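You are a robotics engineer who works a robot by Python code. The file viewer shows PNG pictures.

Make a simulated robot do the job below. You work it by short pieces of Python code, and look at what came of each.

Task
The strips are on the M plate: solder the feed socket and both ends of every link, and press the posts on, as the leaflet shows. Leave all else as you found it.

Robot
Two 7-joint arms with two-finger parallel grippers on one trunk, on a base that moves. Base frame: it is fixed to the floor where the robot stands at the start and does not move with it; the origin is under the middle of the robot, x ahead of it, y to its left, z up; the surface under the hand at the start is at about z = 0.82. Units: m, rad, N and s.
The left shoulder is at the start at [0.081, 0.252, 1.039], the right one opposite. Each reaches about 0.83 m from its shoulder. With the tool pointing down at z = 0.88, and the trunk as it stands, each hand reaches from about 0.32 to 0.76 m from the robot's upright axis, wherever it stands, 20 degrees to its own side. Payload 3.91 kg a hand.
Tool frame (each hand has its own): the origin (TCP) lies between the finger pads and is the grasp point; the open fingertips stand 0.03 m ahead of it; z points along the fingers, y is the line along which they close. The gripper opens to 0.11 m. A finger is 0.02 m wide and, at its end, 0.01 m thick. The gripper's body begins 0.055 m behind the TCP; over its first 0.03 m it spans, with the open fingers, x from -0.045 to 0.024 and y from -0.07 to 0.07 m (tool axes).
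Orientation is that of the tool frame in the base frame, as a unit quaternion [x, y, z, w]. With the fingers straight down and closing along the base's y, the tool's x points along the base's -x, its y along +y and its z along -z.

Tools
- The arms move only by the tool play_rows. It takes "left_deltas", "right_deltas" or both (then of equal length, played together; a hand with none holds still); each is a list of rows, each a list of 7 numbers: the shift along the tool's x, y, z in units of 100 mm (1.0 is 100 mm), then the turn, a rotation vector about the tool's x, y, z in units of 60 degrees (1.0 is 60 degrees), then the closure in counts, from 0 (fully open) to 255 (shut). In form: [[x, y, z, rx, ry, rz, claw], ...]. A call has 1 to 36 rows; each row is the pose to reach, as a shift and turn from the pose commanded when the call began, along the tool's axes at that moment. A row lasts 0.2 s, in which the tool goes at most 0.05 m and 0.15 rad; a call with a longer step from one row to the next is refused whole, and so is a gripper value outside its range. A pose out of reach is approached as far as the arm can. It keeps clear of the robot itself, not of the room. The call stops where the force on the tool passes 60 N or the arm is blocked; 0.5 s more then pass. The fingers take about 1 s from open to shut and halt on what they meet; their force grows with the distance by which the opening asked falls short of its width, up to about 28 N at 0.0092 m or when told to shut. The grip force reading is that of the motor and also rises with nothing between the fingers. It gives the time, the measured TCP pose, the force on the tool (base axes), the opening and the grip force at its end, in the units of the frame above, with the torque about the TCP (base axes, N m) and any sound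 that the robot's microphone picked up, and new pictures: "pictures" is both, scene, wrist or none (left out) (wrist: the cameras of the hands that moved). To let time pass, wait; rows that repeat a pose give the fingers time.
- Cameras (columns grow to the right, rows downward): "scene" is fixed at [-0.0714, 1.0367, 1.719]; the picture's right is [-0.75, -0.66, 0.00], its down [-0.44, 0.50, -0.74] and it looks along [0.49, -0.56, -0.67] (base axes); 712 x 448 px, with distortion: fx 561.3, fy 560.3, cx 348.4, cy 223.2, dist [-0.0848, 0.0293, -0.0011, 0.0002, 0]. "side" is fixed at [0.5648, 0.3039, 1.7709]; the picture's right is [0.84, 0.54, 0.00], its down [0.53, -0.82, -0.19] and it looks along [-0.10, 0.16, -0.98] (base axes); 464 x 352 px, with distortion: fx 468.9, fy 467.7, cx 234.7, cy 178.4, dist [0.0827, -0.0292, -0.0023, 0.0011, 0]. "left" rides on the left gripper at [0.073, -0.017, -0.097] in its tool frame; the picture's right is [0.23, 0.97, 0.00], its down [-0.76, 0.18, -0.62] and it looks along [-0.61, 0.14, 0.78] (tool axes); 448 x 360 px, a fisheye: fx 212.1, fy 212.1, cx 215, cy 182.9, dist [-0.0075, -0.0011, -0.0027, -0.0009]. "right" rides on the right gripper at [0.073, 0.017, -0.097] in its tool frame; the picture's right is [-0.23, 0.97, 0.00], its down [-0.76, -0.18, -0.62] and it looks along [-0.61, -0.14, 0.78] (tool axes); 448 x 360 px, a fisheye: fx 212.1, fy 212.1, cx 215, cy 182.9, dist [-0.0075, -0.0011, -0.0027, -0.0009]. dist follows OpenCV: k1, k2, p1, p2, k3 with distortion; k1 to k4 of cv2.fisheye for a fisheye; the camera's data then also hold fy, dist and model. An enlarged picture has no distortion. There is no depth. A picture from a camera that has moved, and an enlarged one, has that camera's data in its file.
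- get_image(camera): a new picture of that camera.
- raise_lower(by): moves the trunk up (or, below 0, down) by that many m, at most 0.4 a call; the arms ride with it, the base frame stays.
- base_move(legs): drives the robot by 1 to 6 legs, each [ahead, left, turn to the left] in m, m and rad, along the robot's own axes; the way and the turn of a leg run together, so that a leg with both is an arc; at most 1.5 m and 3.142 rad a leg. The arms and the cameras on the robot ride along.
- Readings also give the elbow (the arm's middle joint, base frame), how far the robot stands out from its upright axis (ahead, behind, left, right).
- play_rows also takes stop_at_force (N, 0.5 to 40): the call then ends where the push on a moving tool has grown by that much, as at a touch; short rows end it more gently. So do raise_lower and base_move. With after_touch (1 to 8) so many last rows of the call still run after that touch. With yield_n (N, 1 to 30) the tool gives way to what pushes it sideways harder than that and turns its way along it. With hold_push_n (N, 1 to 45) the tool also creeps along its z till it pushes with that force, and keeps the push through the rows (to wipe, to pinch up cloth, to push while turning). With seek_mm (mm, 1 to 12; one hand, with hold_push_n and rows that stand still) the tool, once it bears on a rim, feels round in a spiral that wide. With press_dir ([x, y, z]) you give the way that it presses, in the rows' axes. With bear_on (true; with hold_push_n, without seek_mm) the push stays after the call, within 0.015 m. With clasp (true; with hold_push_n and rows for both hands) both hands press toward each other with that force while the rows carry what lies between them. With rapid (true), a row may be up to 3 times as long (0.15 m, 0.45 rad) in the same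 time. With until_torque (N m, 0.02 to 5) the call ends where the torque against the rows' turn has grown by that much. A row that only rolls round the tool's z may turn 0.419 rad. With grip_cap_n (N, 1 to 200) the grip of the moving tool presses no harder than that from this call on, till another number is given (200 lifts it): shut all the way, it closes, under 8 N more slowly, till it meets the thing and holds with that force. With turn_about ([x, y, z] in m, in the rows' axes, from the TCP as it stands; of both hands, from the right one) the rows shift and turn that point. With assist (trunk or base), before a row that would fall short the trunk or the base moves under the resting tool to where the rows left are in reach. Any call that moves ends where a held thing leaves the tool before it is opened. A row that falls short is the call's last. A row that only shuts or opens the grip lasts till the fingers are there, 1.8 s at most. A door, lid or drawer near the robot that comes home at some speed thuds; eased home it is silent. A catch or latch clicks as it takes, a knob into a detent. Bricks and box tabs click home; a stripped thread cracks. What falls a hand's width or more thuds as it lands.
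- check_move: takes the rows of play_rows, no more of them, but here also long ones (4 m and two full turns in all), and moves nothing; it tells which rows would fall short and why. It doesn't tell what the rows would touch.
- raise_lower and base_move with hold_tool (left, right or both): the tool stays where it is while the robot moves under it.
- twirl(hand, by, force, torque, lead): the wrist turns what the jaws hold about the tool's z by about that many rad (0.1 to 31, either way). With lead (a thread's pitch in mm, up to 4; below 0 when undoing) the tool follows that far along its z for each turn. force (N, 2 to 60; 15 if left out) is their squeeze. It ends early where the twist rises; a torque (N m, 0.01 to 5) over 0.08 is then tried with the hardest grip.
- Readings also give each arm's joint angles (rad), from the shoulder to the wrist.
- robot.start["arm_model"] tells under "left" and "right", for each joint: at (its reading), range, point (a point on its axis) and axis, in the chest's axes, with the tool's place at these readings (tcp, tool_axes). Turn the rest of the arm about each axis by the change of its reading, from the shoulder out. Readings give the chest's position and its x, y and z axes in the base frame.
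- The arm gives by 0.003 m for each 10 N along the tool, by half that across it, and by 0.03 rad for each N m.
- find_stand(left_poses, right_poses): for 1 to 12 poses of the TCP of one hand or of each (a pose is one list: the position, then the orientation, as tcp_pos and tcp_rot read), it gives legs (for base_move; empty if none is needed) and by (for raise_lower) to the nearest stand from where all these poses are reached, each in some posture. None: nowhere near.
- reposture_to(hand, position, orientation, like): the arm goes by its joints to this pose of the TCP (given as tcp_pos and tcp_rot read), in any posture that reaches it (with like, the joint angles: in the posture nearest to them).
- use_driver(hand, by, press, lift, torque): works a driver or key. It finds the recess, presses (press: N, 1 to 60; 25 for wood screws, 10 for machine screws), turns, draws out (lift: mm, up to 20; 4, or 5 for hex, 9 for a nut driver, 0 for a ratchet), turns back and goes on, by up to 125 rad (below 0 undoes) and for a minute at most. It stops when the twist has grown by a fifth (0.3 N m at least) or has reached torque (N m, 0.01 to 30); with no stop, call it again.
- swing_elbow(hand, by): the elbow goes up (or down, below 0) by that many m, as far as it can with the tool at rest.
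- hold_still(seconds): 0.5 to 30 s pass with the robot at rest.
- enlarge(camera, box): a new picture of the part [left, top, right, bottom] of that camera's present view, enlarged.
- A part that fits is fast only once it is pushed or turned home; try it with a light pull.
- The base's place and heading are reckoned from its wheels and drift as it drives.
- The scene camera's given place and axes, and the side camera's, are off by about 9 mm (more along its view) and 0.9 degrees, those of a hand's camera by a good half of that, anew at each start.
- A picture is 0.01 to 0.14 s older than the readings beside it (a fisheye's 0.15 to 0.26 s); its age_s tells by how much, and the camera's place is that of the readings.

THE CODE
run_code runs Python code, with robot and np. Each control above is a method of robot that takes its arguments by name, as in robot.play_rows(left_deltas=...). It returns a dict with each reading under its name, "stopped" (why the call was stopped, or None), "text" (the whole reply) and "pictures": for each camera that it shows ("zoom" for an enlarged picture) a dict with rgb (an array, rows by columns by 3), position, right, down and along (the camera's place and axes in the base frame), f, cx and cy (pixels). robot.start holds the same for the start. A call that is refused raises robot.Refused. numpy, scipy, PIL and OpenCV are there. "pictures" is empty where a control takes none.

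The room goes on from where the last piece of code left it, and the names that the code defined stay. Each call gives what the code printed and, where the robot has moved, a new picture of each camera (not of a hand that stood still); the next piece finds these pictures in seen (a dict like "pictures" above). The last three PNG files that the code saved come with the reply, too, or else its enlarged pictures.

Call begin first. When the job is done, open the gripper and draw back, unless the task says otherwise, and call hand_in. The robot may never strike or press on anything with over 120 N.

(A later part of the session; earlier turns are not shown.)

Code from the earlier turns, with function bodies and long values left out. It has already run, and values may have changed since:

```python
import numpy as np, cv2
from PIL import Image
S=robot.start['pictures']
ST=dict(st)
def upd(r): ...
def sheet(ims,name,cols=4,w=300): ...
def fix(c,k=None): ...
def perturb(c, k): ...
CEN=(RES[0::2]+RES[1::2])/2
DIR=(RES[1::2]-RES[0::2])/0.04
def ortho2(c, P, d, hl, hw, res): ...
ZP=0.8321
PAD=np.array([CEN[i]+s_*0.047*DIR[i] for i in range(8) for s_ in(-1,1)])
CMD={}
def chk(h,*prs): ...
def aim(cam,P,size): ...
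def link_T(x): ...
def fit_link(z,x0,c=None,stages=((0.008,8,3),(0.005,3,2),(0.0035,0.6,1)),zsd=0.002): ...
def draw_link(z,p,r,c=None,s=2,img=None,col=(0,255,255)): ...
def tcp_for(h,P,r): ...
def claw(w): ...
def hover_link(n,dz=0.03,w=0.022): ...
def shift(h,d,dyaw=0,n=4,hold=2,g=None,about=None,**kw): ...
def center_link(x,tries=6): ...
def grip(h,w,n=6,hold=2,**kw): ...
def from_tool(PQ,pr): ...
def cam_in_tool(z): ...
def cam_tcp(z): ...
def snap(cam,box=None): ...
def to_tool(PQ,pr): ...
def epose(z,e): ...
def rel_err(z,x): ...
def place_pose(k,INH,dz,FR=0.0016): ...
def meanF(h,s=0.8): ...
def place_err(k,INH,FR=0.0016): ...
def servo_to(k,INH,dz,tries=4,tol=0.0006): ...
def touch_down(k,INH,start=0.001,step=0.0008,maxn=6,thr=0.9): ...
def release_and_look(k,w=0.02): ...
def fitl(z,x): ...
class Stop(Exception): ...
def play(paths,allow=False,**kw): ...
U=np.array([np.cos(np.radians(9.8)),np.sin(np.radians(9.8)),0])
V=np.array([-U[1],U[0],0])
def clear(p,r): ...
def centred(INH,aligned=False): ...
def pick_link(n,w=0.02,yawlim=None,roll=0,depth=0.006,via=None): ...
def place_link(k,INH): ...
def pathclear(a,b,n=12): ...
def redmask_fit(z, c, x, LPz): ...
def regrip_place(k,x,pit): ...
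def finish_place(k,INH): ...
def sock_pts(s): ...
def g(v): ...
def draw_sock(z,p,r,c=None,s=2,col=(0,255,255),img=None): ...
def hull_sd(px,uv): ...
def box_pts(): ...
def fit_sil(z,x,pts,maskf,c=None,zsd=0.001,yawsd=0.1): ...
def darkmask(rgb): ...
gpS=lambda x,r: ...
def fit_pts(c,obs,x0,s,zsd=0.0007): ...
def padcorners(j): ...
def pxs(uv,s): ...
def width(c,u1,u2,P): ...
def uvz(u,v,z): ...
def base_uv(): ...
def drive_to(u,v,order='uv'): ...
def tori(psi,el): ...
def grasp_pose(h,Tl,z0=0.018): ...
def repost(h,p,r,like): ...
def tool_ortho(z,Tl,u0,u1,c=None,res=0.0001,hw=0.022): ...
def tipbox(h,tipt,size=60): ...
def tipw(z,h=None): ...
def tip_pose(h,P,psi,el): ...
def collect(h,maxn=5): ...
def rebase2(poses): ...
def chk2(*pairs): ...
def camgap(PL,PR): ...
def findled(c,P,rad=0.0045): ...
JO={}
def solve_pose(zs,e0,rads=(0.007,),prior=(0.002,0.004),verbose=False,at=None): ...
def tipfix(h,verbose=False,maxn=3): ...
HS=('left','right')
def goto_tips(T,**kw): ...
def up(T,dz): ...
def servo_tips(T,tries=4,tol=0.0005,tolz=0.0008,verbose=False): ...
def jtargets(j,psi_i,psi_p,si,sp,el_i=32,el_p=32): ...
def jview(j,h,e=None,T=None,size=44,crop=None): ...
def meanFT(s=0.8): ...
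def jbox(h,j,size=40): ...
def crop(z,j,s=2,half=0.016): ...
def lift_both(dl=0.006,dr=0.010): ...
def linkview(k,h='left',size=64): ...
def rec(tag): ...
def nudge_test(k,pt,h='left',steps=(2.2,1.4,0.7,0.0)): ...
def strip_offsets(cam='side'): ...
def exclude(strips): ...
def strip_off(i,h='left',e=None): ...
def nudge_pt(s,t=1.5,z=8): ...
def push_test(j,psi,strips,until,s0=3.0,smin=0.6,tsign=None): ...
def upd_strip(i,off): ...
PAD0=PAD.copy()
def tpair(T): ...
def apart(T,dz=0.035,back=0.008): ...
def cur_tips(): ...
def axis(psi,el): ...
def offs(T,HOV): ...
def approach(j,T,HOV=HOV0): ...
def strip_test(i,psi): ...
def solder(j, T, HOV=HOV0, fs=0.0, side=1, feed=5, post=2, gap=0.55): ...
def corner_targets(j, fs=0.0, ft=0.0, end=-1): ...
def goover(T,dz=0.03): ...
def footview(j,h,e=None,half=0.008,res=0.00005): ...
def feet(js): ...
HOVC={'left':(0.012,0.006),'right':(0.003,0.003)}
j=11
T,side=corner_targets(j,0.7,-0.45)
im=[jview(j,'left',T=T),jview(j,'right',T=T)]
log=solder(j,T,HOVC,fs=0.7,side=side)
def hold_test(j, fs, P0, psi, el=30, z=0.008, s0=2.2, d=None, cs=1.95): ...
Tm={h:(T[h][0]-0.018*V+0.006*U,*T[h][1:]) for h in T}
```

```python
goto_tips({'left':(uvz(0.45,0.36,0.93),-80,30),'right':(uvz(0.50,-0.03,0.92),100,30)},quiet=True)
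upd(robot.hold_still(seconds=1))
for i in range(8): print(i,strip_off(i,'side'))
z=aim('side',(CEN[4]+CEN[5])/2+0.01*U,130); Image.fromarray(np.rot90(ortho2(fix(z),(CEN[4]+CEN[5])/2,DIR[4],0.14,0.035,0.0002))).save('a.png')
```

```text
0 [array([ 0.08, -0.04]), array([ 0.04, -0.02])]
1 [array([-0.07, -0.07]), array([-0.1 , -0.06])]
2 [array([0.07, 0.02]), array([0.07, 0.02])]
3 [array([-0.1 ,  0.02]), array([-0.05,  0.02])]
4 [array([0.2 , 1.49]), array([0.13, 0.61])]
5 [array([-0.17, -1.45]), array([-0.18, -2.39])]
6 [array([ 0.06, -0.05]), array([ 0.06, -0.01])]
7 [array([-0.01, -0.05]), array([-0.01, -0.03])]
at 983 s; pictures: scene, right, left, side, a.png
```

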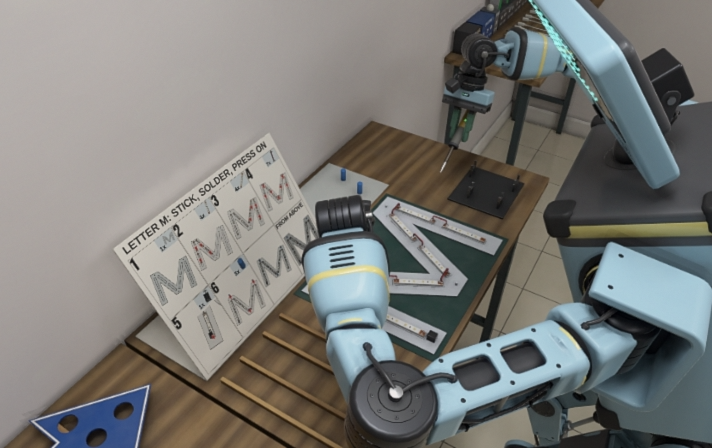

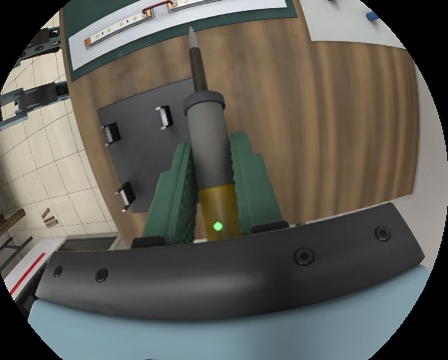

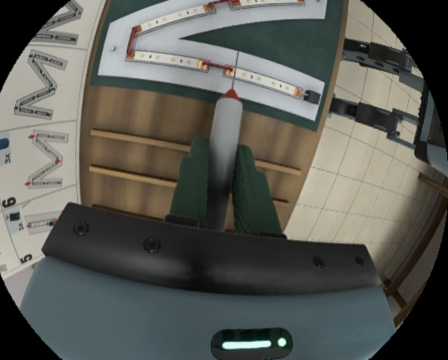

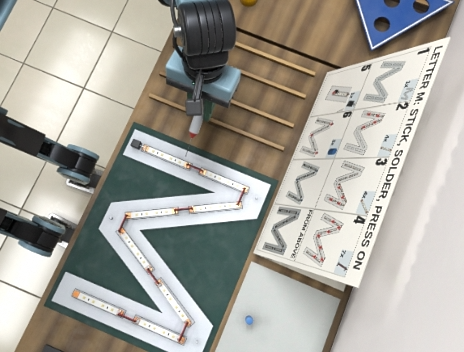

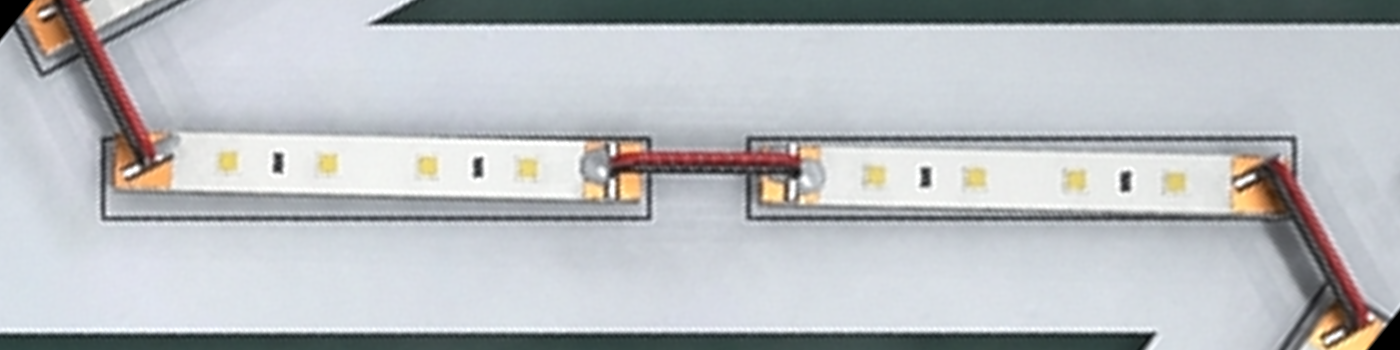

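```python
import inspect
exclude([4,5])
for i in range(8): print(i,strip_off(i,'side'))
z=aim('side',uvz(0.47,0.2,ZP),200)
from PIL import Image
Image.fromarray(z['rgb']).save('a.png'); print(z['rgb'].shape)
print(cur_tips())
```

```text
0 [array([ 0.08, -0.04]), array([ 0.04, -0.02])]
1 [array([-0.07, -0.07]), array([-0.1 , -0.06])]
2 [array([0.07, 0.02]), array([0.07, 0.02])]
3 [array([-0.1 ,  0.02]), array([-0.05,  0.02])]
4 [array([0.2 , 1.48]), array([0.13, 0.61])]
5 [array([-0.17, -1.45]), array([-0.18, -2.39])]
6 [array([ 0.06, -0.05]), array([ 0.06, -0.01])]
7 [array([-0.01, -0.05]), array([-0.01, -0.03])]
(354, 464, 3)
{'left': (array([0.3827, 0.4307, 0.9297]), np.float64(-80.06809753414286), np.float64(29.767777372381456)), 'right': (array([0.4976, 0.0547, 0.9199]), np.float64(100.06287856908625), np.float64(29.9188802447431))}
at 983 s; pictures: a.png
```

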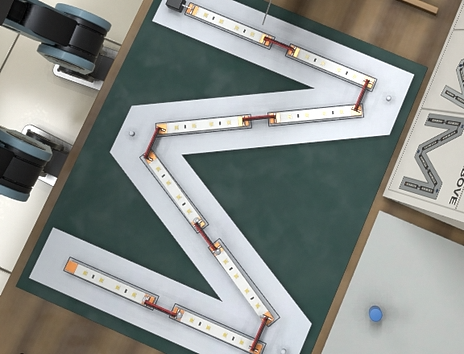

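```python
z=snap('scene',[0,0,712,448]); Image.fromarray(z['rgb']).save('a.png')
c=fix(dict(S['scene'],cam='scene'))
z=aim('side',uvz(0.71,0.36,0.95),150); Image.fromarray(z['rgb']).resize((928,708),Image.LANCZOS).save('b.png')
ims=[]
for P in [PAD[8],(PAD[9]+PAD[10])/2,PAD[11],PAD[12]]:
    z=aim('side',P,40); ims.append(z['rgb'])
sheet(ims,'c.png',2,464)
```

```text
at 983 s; pictures: a.png, b.png, c.png
```

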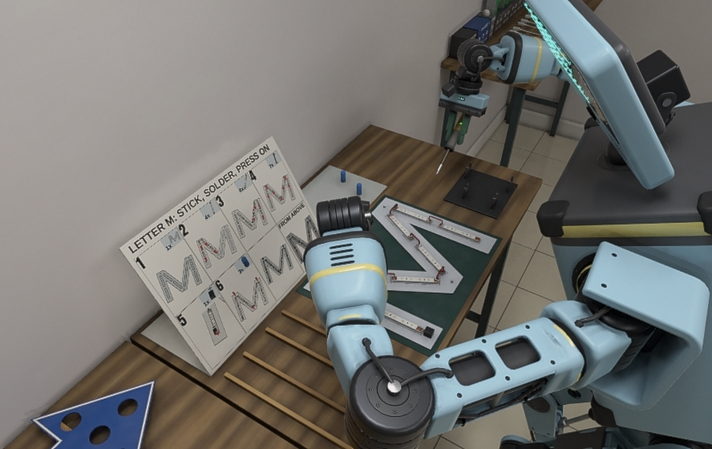

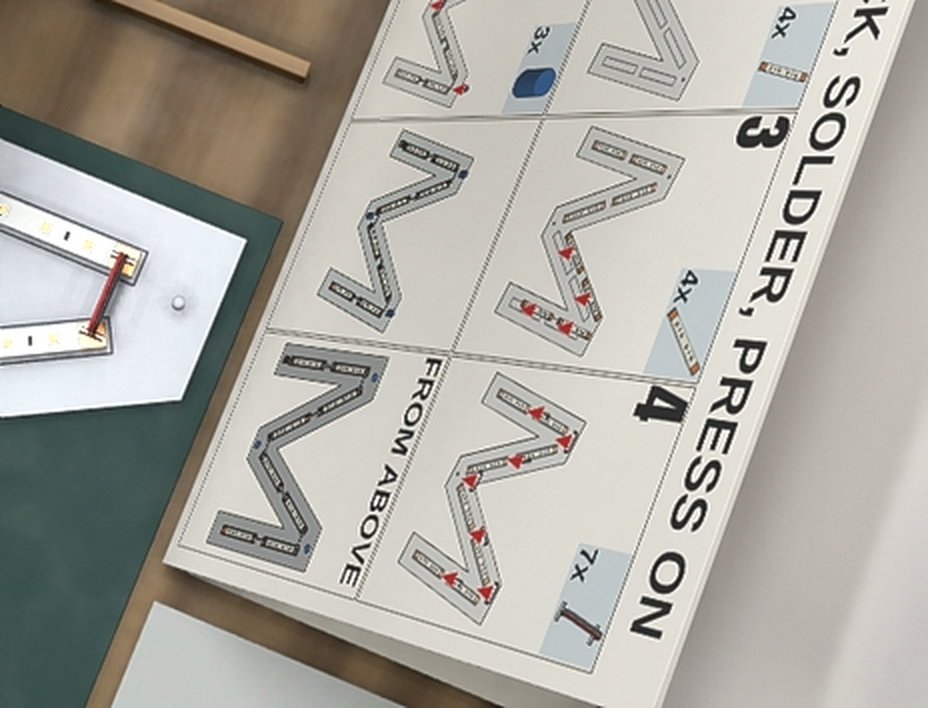

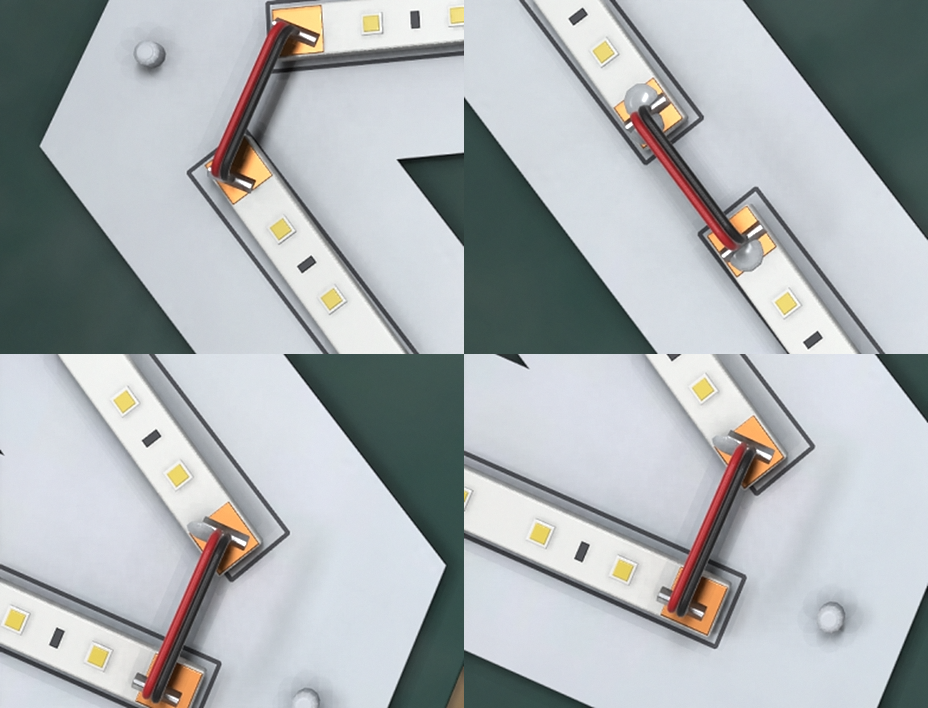

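```python
j=12; o=JO[j]; b=np.cross([0,0,1],o)
for psi in (0,10,20):
    d=np.array([np.cos(np.radians(psi)),np.sin(np.radians(psi)),0]); t=1.5*np.sign(d@b)
    Tp=(PAD[j]+(8*o+t*b)*1e-3+[0,0,0.008],psi,32)
    for ir in [(uvz(0.55,-0.10,0.93),100,30),(uvz(0.56,-0.06,0.93),110,30)]:
        pl,pr=tip_pose('left',*Tp),tip_pose('right',*ir)
        print(psi,ir[1],chk2((tip_pose('left',Tp[0]+[0,0,0.04],psi,32),pr),(pl,pr))[:200],camgap(pl,pr),clear(*pl),clear(*pr))
```

```text
0 100 every row is in reach 0.23522943483538283 (np.float64(0.286), np.float64(0.22), np.float64(0.116)) (np.float64(0.232), np.float64(0.418), np.float64(0.376))
0 110 every row is in reach 0.19926710044726828 (np.float64(0.286), np.float64(0.22), np.float64(0.116)) (np.float64(0.192), np.float64(0.37), np.float64(0.329))
10 100 every row is in reach 0.23124523938710614 (np.float64(0.287), np.float64(0.236), np.float64(0.141)) (np.float64(0.232), np.float64(0.418), np.float64(0.376))
10 110 every row is in reach 0.19600193942743713 (np.float64(0.287), np.float64(0.236), np.float64(0.141)) (np.float64(0.192), np.float64(0.37), np.float64(0.329))
20 100 left hand would fall short: row 1, 2 (row 1: the arm would meet the robot's body; short by 0.022 m and 0.087 rad; no clear posture reaches the last pose from here; it does with the base -0.071 m ahead 0.22673767756759053 (np.float64(0.28), np.float64(0.252), np.float64(0.154)) (np.float64(0.232), np.float64(0.418), np.float64(0.376))
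20 110 left hand would fall short: row 1, 2 (row 1: the arm would meet the robot's body; short by 0.022 m and 0.087 rad; no clear posture reaches the last pose from here; it does with the base -0.071 m ahead 0.19218531025241134 (np.float64(0.28), np.float64(0.252), np.float64(0.154)) (np.float64(0.192), np.float64(0.37), np.float64(0.329))
at 983 s; pictures: scene, side
```

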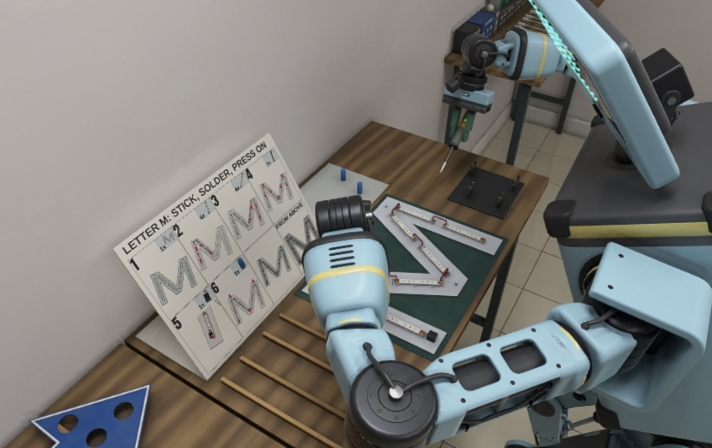

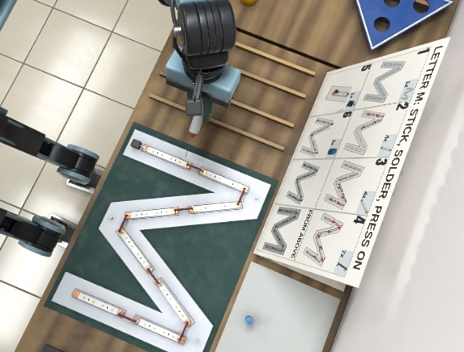

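```python
j=12; o=JO[j]; b=np.cross([0,0,1],o); psi=6; d=np.array([np.cos(np.radians(psi)),np.sin(np.radians(psi)),0]); t=1.0*np.sign(d@b)
pt=lambda s,z=8:{'left':(PAD[j]+(s*o+t*b)*1e-3+[0,0,z*1e-3],psi,32)}
goto_tips({'right':(uvz(0.55,-0.10,0.93),100,30)},v=0.02,quiet=True)
goto_tips({'left':(pt(9,70)['left'][0],psi,32)},v=0.015,w=0.06,quiet=True)
goto_tips(pt(9,30),v=0.006,hold=2,quiet=True); servo_tips(pt(9,30),tries=1)
goto_tips(pt(9,10),v=0.003,hold=2,quiet=True); servo_tips(pt(8),tries=2,tolz=0.0012)
print([strip_off(i,'side') for i in(4,5)])
sheet([aim('left',PAD[j],50)['rgb'],aim('side',PAD[j],50)['rgb']],'a.png',2,464)
```

```text
left err u,v,z [-1.   -0.67  0.78] sd [0.12 0.13 0.31]
   left err u,v,z [-0.38  1.83 -1.94] sd [0.04 0.05 0.46]
   left err u,v,z [ 0.14  0.62 -0.45] sd [0.04 0.05 0.46]
[[None, None], [array([-0.17, -1.45]), array([-0.17, -2.39])]]
at 995 s; pictures: scene, right, left, side, a.png
```

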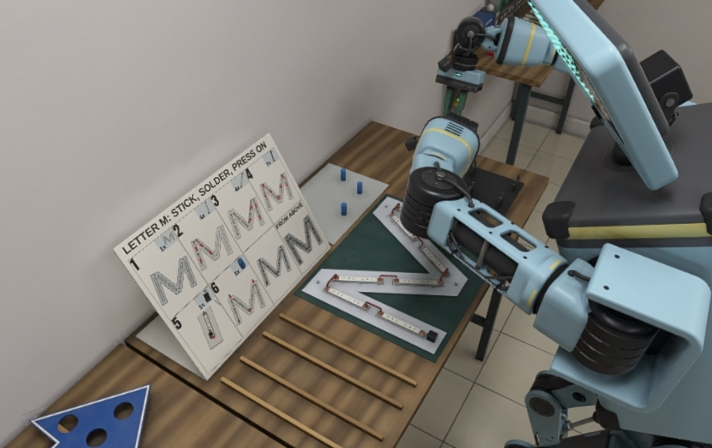

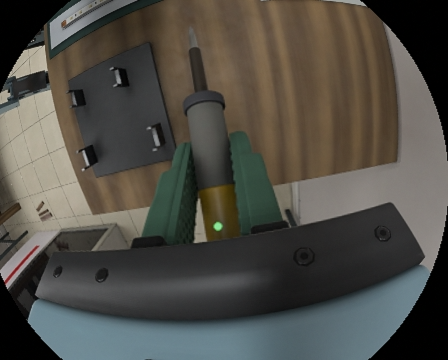

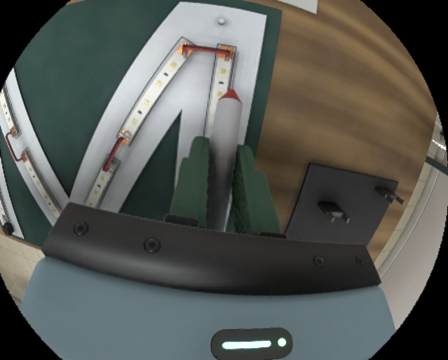

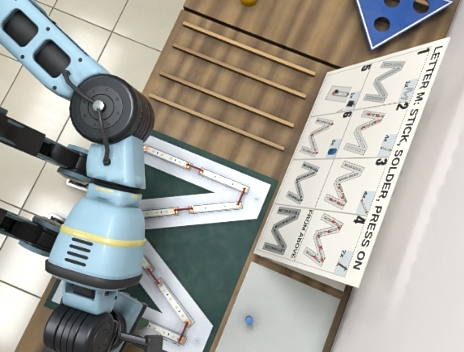

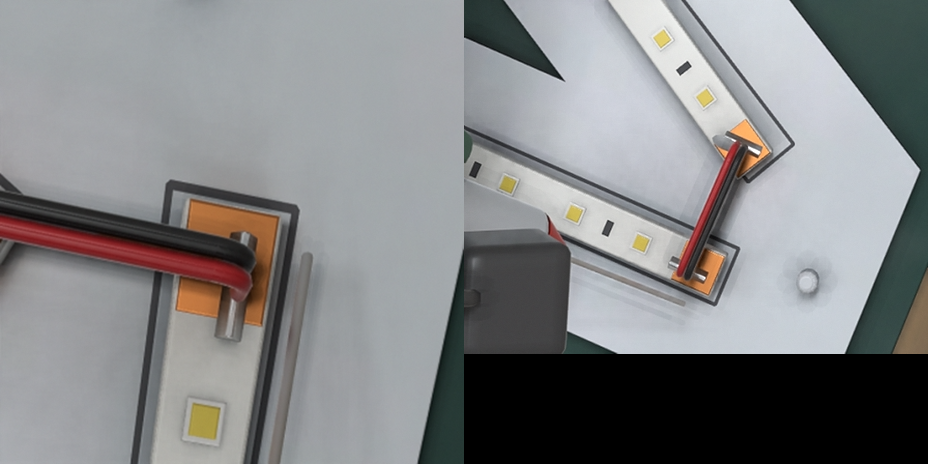

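```python
s_=6.0
for i in range(14):
    goto_tips(pt(s_),v=0.0007,hold=2,quiet=True); so=strip_off(5,'side'); P,e,tp=tipfix('left',maxn=5)
    print(round(s_,2),'tip',((P-PAD[j])@np.array([o,b,[0,0,1]]).T*1e3).round(2),so,[strip_off(4,'left',e)])
    if so[1] is None or so[1][1]>-0.35: break
    s_-=0.5
sheet([aim('left',PAD[j],50)['rgb'],aim('side',PAD[j],50)['rgb']],'a.png',2,464)
```

```text
6.0 tip [5.44 0.88 8.45] [array([-0.17, -1.45]), array([-0.18, -2.39])] [[None, array([0.01, 0.67])]]
5.5 tip [5.43 0.97 8.21] [array([-0.17, -1.45]), array([-0.18, -2.39])] [[None, array([-0.01,  0.67])]]
5.0 tip [4.61 0.56 8.1 ] [array([-0.17, -1.45]), array([-0.18, -2.39])] [[None, array([0.03, 0.67])]]
4.5 tip [4.66 0.49 8.09] [array([-0.17, -1.45]), array([-0.18, -2.39])] [[None, array([0.03, 0.67])]]
4.0 tip [3.32 0.87 7.97] [array([-0.19, -1.33]), array([-0.19, -2.15])] [[None, array([-0.02,  0.56])]]
3.5 tip [3.31 0.89 8.08] [array([-0.19, -1.33]), array([-0.19, -2.14])] [[None, array([-0.04,  0.52])]]
3.0 tip [2.69 1.15 7.64] [array([-0.26, -0.79]), array([-0.25, -1.07])] [[None, array([-0.03, -0.18])]]
2.5 tip [2.77 1.03 7.6 ] [array([-0.26, -0.79]), array([-0.25, -1.07])] [[None, array([-0.04, -0.14])]]
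2.0 tip [1.35 1.57 8.22] [array([-0.31, -0.52]), array([-0.29, -0.51])] [[None, array([-0.12, -0.51])]]
1.5 tip [1.44 1.49 8.16] [array([-0.31, -0.52]), array([-0.29, -0.51])] [[None, array([-0.14, -0.53])]]
1.0 tip [-0.37  0.11  7.13] [array([-0.35, -0.22]), array([-0.33,  0.11])] [[None, array([-0.67, -0.62])]]
at 1008 s; pictures: scene, left, side, a.png
```

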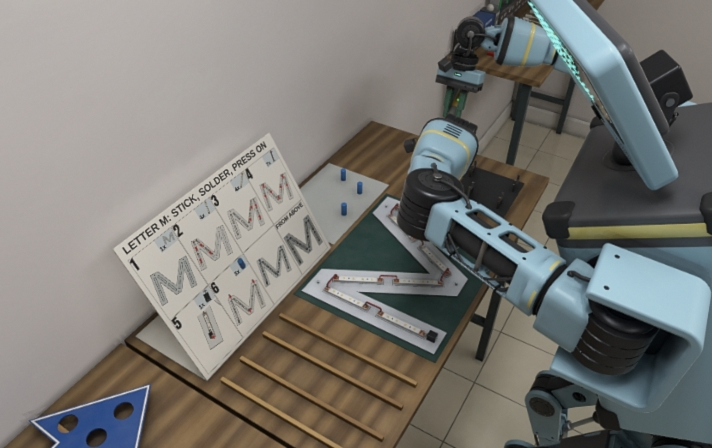

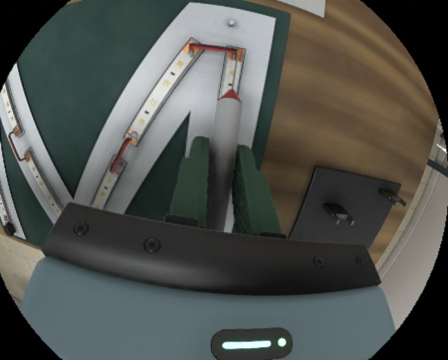

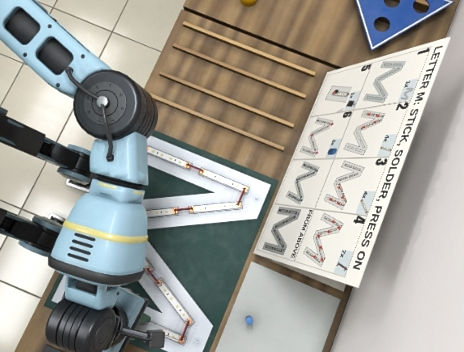

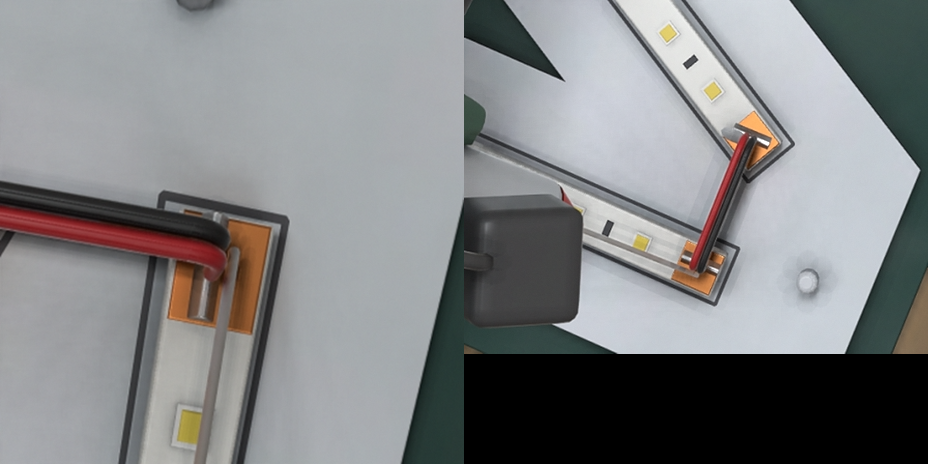

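```python
goto_tips(pt(5),v=0.0015,quiet=True); goto_tips(pt(7,30),v=0.005,quiet=True); goto_tips(pt(7,70),v=0.015,quiet=True)
goto_tips({'left':(uvz(0.50,0.30,0.92),-80,30)},v=0.015,w=0.06,quiet=True)
for i in range(8): print(i,strip_off(i,'side'))
ims=[]
for P in [PAD[8],(PAD[9]+PAD[10])/2,PAD[11],PAD[12]]:
    z=aim('side',P,40); ims.append(z['rgb'])
sheet(ims,'c.png',2,464)
```

```text
0 [array([ 0.08, -0.04]), array([ 0.04, -0.02])]
1 [array([-0.07, -0.07]), array([-0.1 , -0.06])]
2 [array([0.08, 0.  ]), array([0.07, 0.02])]
3 [array([-0.1 ,  0.02]), array([-0.05,  0.02])]
4 [array([ 0.01, -1.31]), array([-0.06, -0.93])]
5 [array([-0.35, -0.22]), array([-0.33,  0.1 ])]
6 [array([ 0.06, -0.05]), array([ 0.06, -0.01])]
7 [array([-0.01, -0.05]), array([-0.01, -0.03])]
at 1016 s; pictures: scene, left, side, c.png
```

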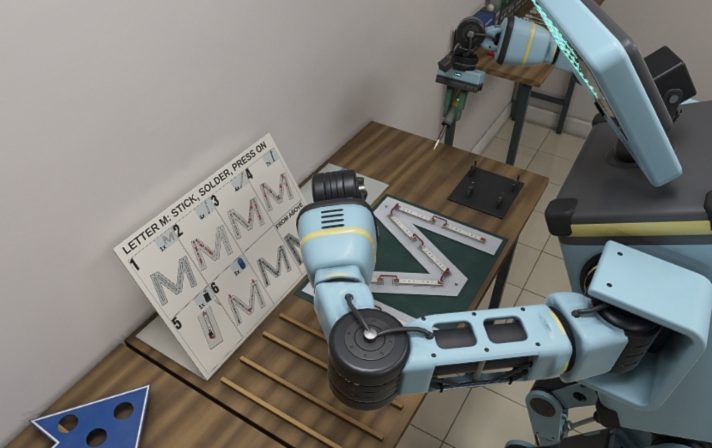

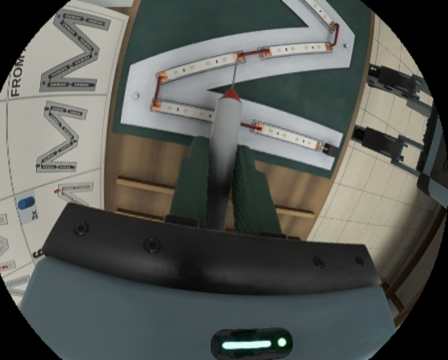

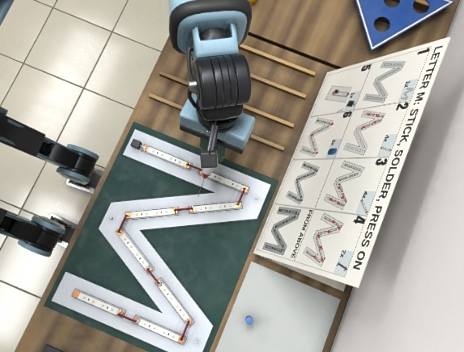

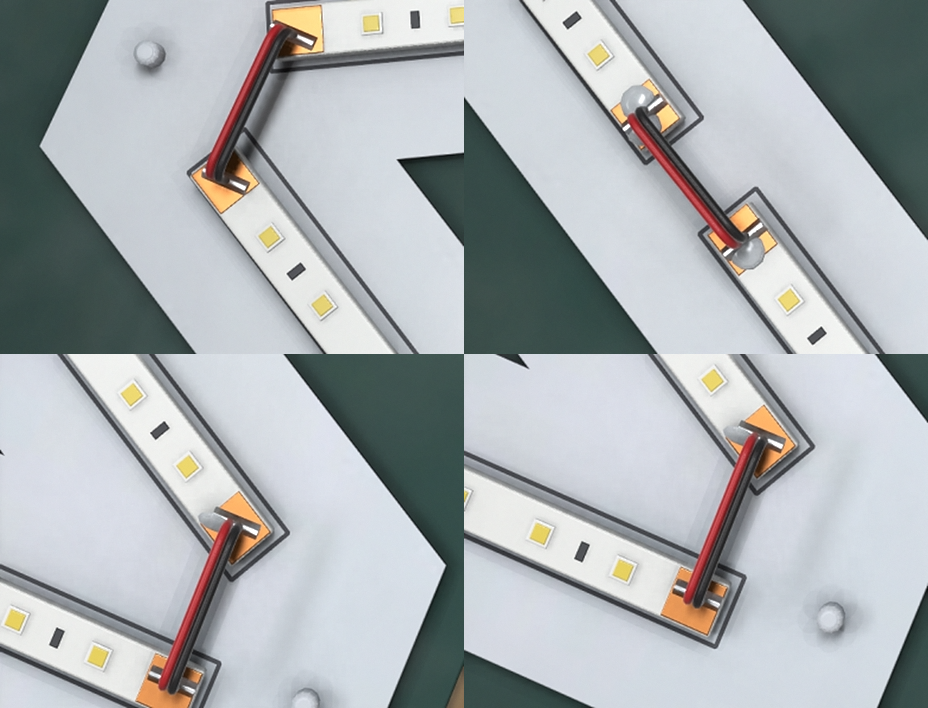

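```python
D4=DIR[4]; n4=np.cross([0,0,1],D4); print(np.degrees(np.arctan2(D4[1],D4[0])))
Q0=PAD0[8]+0.016*D4; Q0[2]=ZP-0.002
for psi,el in[(-12,40),(-5,40),(-12,32),(10,45)]:
    pl=tip_pose('left',Q0-0.010*n4,psi,el); print(psi,el,chk('left',tip_pose('left',Q0-0.010*n4+[0,0,0.05],psi,el),pl))
```

```text
-18.465094911420156
-12 40 every row is in reach
-5 40 every row is in reach
-12 32 every row is in reach
10 45 every row is in reach
at 1016 s; pictures: scene, side
```

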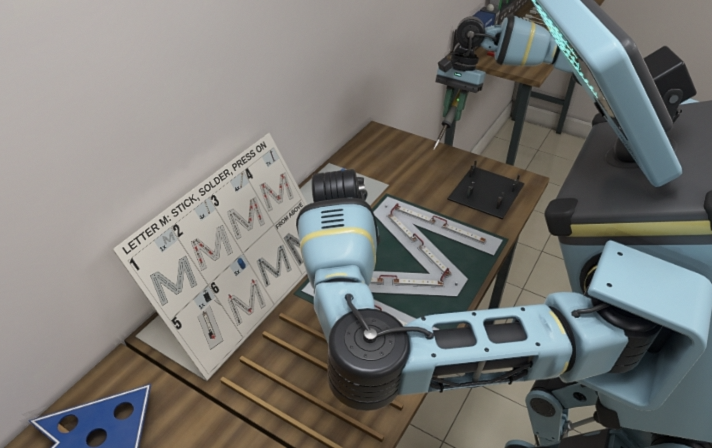

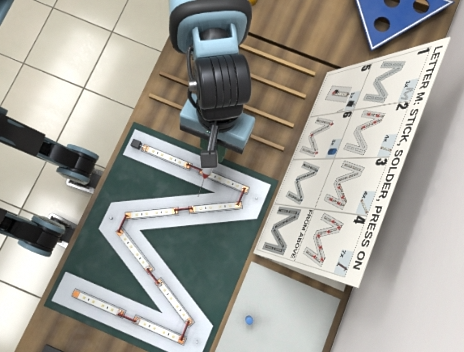

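```python
Q0=PAD0[8]+0.008*D4; Q0[2]=ZP-0.002
p4=lambda g,z=0:{'left':(Q0-g*1e-3*n4+[0,0,z*1e-3],-5,40)}
goto_tips(p4(11,60),v=0.015,w=0.06,quiet=True); goto_tips(p4(11,14),v=0.005,hold=2,quiet=True); servo_tips(p4(11,14),tries=1)
goto_tips(p4(11,1),v=0.002,hold=2,quiet=True); servo_tips(p4(10),tries=2,tolz=0.001)
P,e,tp=tipfix('left',maxn=5)
print([(i,strip_off(i,'side'),strip_off(i,'left',e)) for i in(4,5)])
sheet([aim('left',Q0,60)['rgb'],aim('side',Q0,50)['rgb']],'a.png',2,464)
```

```text
left err u,v,z [-0.07  1.9   0.82] sd [0.02 0.04 0.05]
   left err u,v,z [ 0.63  0.42 -1.29] sd [0.01 0.03 0.06]
   left err u,v,z [-0.43 -0.26 -0.03] sd [0.02 0.04 0.07]
[(4, [array([-0.  , -1.32]), array([-0.06, -0.93])], [array([-0.08, -1.33]), None]), (5, [array([-0.35, -0.22]), array([-0.33,  0.1 ])], [None, None])]
at 1027 s; pictures: scene, left, side, a.png
```

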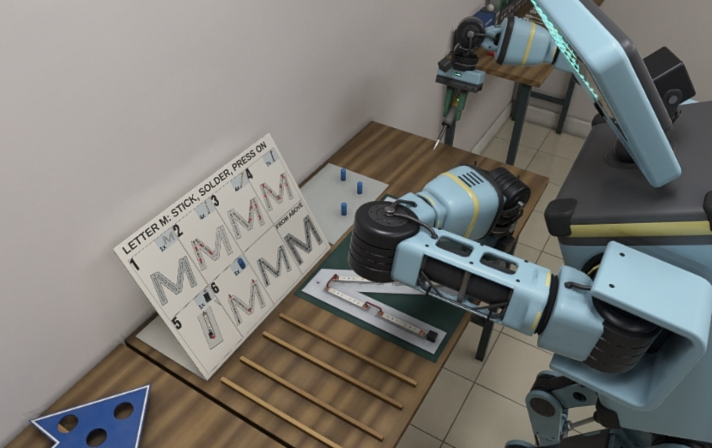

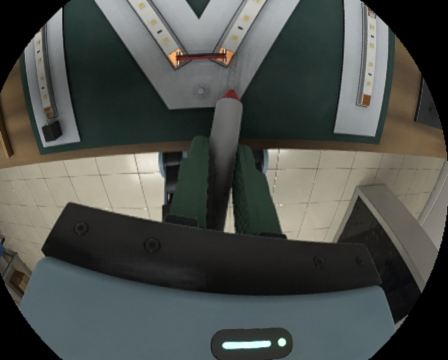

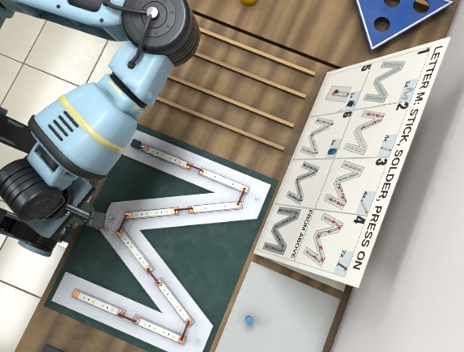

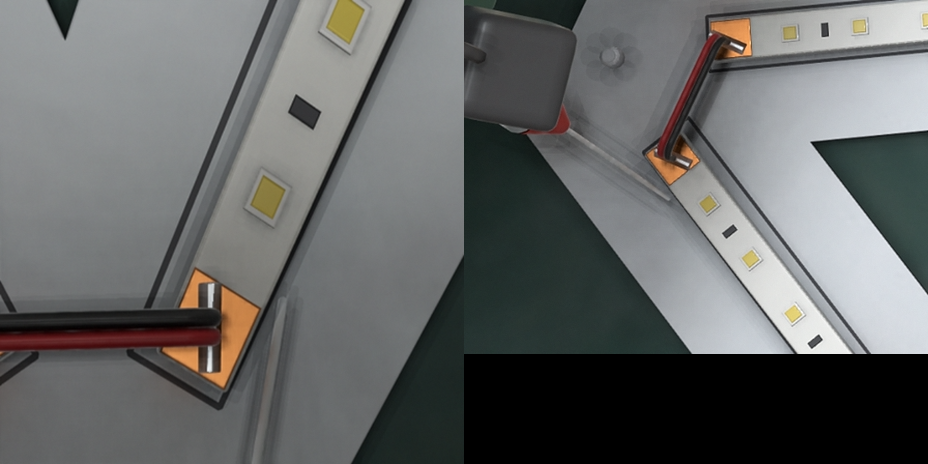

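```python
g=8.6
for i in range(12):
    goto_tips(p4(g),v=0.0005,hold=2,quiet=True); so=strip_off(4,'side'); s5=strip_off(5,'side'); P,e,tp=tipfix('left',maxn=5)
    print(round(g,2),'tip',((P-Q0)@np.array([D4,n4,[0,0,1]]).T*1e3).round(2),so,s5,np.round(ST['left_ft_force'],1))
    if so[0] is None or so[0][1]>-0.45: break
    g-=0.4
sheet([aim('left',Q0,60)['rgb'],aim('side',Q0,50)['rgb']],'a.png',2,464)
```

```text
8.6 tip [ 0.38 -8.73  0.05] [array([-0.  , -1.32]), array([-0.06, -0.93])] [array([-0.35, -0.22]), array([-0.33,  0.1 ])] [ 0.3 -0.1 -0.7]
8.2 tip [ 0.42 -8.79  0.2 ] [array([-0.  , -1.32]), array([-0.06, -0.93])] [array([-0.35, -0.22]), array([-0.33,  0.1 ])] [0.  0.6 0.3]
7.8 tip [ 0.19 -7.43 -0.06] [array([ 0.  , -0.67]), array([-0.06, -0.55])] [array([-0.34, -0.41]), array([-0.32, -0.37])] [0.8 0.7 0. ]
7.4 tip [ 0.19 -7.48 -0.04] [array([ 0.  , -0.67]), array([-0.06, -0.55])] [array([-0.34, -0.41]), array([-0.32, -0.37])] [ 0.5  0.6 -0.6]
7.0 tip [ 0.19 -7.48 -0.05] [array([ 0.  , -0.67]), array([-0.05, -0.55])] [array([-0.34, -0.41]), array([-0.32, -0.37])] [ 0.6  0.  -0.4]
6.6 tip [-0.63 -6.95 -0.14] [array([ 0.01, -0.27]), array([-0.05, -0.33])] [array([-0.34, -0.53]), array([-0.32, -0.64])] [ 0.5  0.6 -0.8]
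at 1034 s; pictures: scene, left, side, a.png
```

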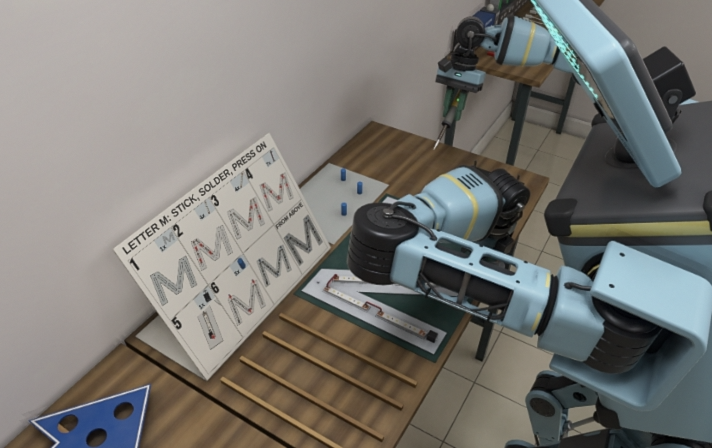

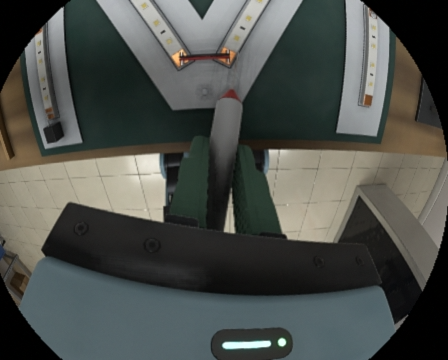

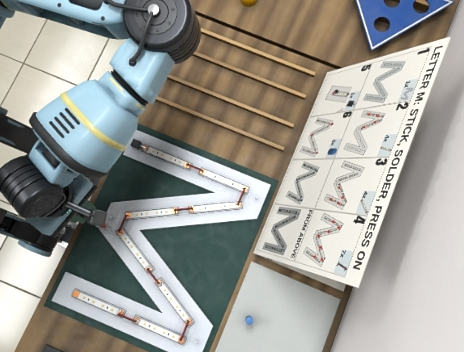

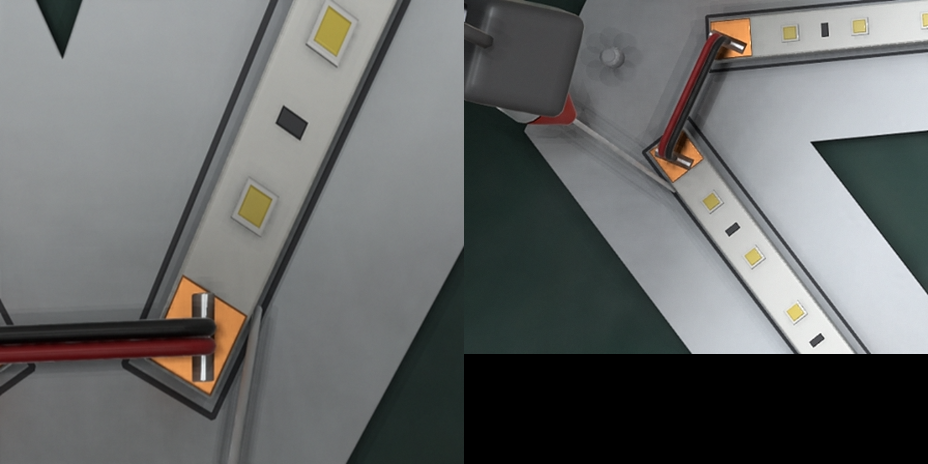

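```python
goto_tips(p4(10),v=0.001,quiet=True); goto_tips(p4(11,20),v=0.004,quiet=True); goto_tips(p4(11,60),v=0.012,quiet=True)
print([(i,strip_off(i,'side')) for i in(4,5)])
upd_strip(4,(-0.02,-0.30)); upd_strip(5,(-0.33,-0.58))
T,side=corner_targets(12); print(T,side)
goto_tips({'left':(uvz(0.52,0.12,0.90),-70,30)},v=0.015,w=0.06,quiet=True)
goover(T); feet([12,11])
```

```text
[(4, [array([ 0.  , -0.26]), array([-0.05, -0.31])]), (5, [array([-0.34, -0.54]), array([-0.32, -0.66])])]
{'right': (array([0.553 , 0.1366, 0.8325]), 77.8, 30), 'left': (array([0.5514, 0.1387, 0.8363]), -58.2, 30)} 1
leaflet [0.133, 0.3]
at 1045 s; pictures: scene, right, left, side, a.png
```

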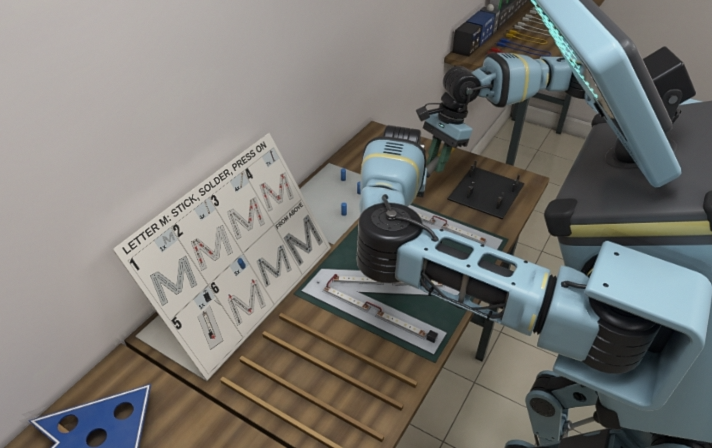

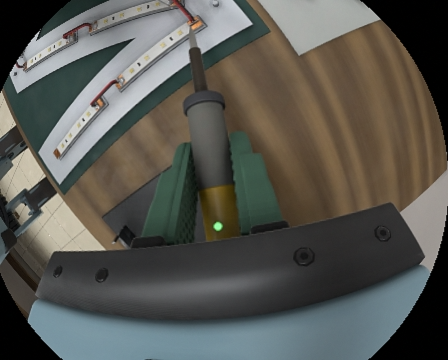

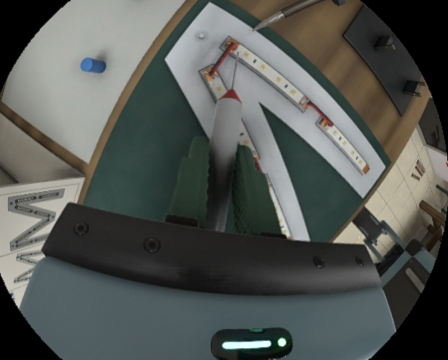

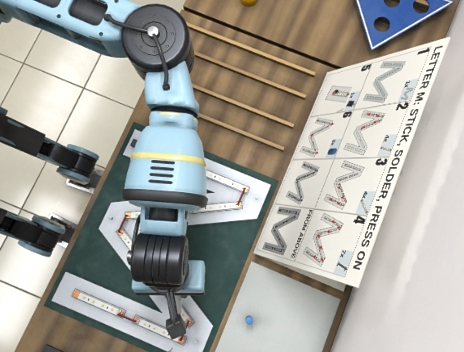

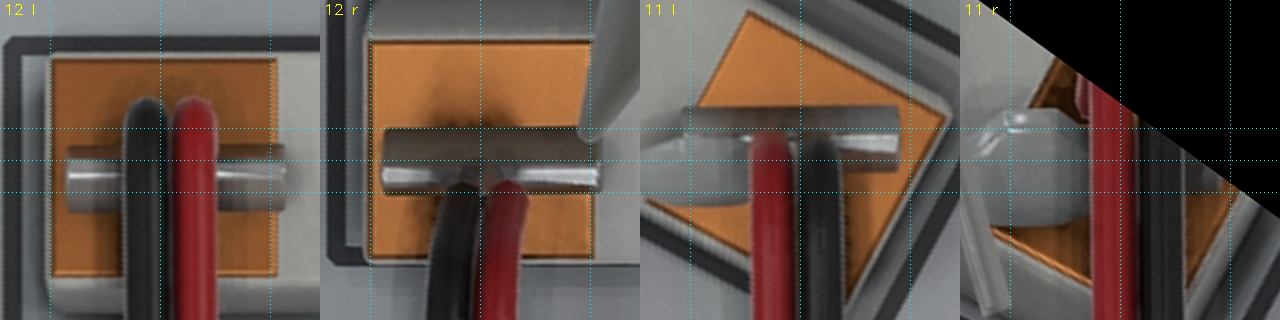

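```python
T,side=corner_targets(12,-0.5,-0.65); approach(12,T,HOVC); log=solder(12,T,HOVC,fs=-0.5,side=side)
if log: sheet(log,'a.png',3,400)
```

```text
joint 12 every row is in reach camgap 0.101 leaflet [0.119, 0.281]
   right err u,v,z [-1.71 -0.34 -0.67] sd [0.01 0.03 0.09]
   left err u,v,z [-2.54 -1.09  1.24] sd [0.02 0.07 0.1 ]
   right err u,v,z [-0.42  0.35 -0.86] sd [0.02 0.03 0.09]
   left err u,v,z [ 0.14 -0.04 -0.68] sd [0.02 0.06 0.11]
  iron down 1.9 iron [ 2.  -3.4  0.4] wire  Tq 0.16 0.03
  iron adj 2.6 iron [ 1.9 -3.4  0.3] wire  Tq 0.17 0.02
  fed 6.1 iron [ 1.8 -3.5  0.2] wire [-0.8 -5.6  3.4] Tq 0.22 0.01
  lifted 10.8 iron [ 8.5 -6.2 10.4] wire [-9.5 -9.  16. ] Tq 0.05 0.04
at 1062 s; pictures: scene, right, left, side, a.png
```

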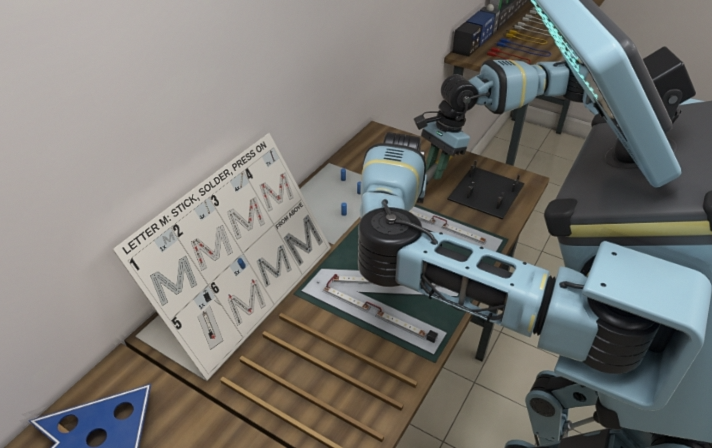

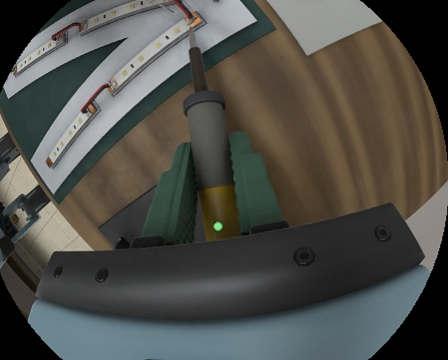

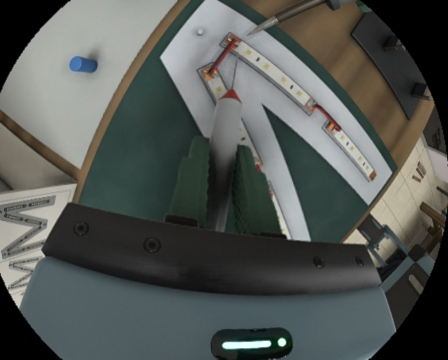

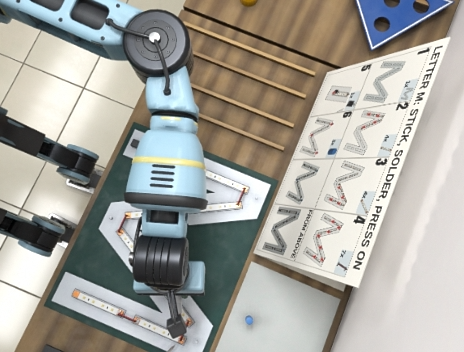

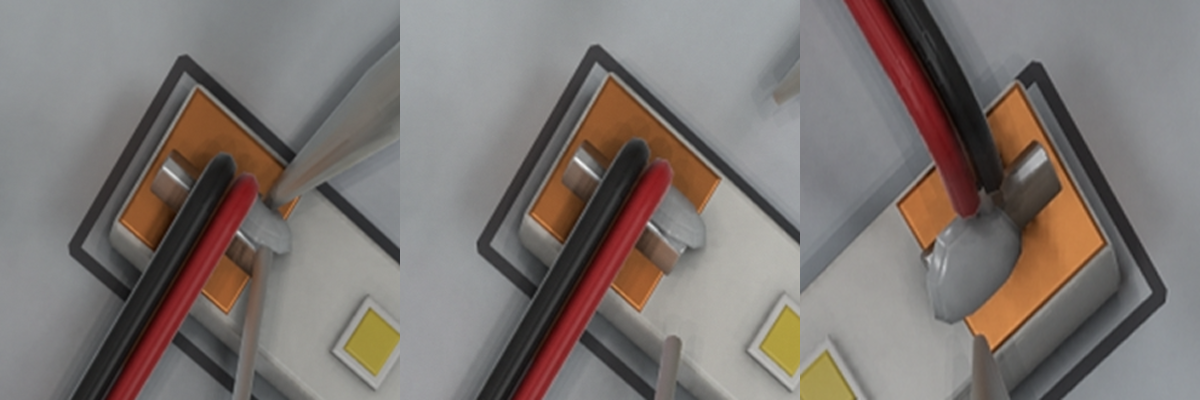

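```python
j=12; o=JO[j]; b=np.cross([0,0,1],o); psi=6; t=1.0
pt=lambda s,z=8:{'left':(PAD[j]+(s*o+t*b)*1e-3+[0,0,z*1e-3],psi,32)}
C=cur_tips(); goto_tips({h:(np.r_[C[h][0][:2],ZP+0.04],*C[h][1:]) for h in HS},v=0.008,quiet=True)
goto_tips({'right':(uvz(0.55,-0.10,0.93),100,30)},v=0.015,quiet=True)
goto_tips({'left':(pt(7,60)['left'][0],psi,32)},v=0.015,w=0.06,quiet=True)
goto_tips(pt(7,25),v=0.006,hold=2,quiet=True); servo_tips(pt(7,25),tries=1)
goto_tips(pt(6,9),v=0.003,hold=2,quiet=True); servo_tips(pt(4.5),tries=2,tolz=0.0012)
print([strip_off(i,'side') for i in(5,6)])
F0=meanFT(1.5)['left']; s_=2.5
for i in range(10):
    goto_tips(pt(s_),v=0.0007,hold=2,quiet=True); so=strip_off(5,'side'); P,e,tp=tipfix('left',maxn=5); F=meanFT(1.5)['left']-F0
    print(round(s_,2),'tip',((P-PAD[j])@np.array([o,b,[0,0,1]]).T*1e3).round(2),so,'F',round(F@o,2))
    if so[1] is None or so[1][1]>-0.35 or F@o>0.6: break
    s_-=0.5
sheet([aim('left',PAD[j],50)['rgb'],aim('side',PAD[j],50)['rgb']],'a.png',2,464)
goto_tips(pt(5),v=0.0015,quiet=True); goto_tips(pt(7,30),v=0.005,quiet=True); goto_tips(pt(7,60),v=0.015,quiet=True)
```

```text
left err u,v,z [-0.28  0.31  0.42] sd [0.03 0.04 0.12]
   left err u,v,z [-0.8   1.39 -0.38] sd [0.02 0.03 0.12]
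   left err u,v,z [ 0.52  0.11 -0.14] sd [0.02 0.03 0.12]
[[array([-0.34, -0.55]), array([-0.32, -0.66])], [array([ 0.06, -0.04]), None]]
2.5 tip [1.5  1.36 8.01] [array([-0.34, -0.55]), array([-0.32, -0.66])] F -0.01
2.0 tip [2.08 1.15 7.92] [array([-0.34, -0.55]), array([-0.32, -0.66])] F -0.1
1.5 tip [1.53 1.28 7.93] [array([-0.36, -0.55]), array([-0.34, -0.64])] F 0.14
1.0 tip [1.5  1.06 8.64] [array([-0.36, -0.55]), array([-0.34, -0.63])] F 1.17
at 1090 s; pictures: scene, right, left, side, a.png
```

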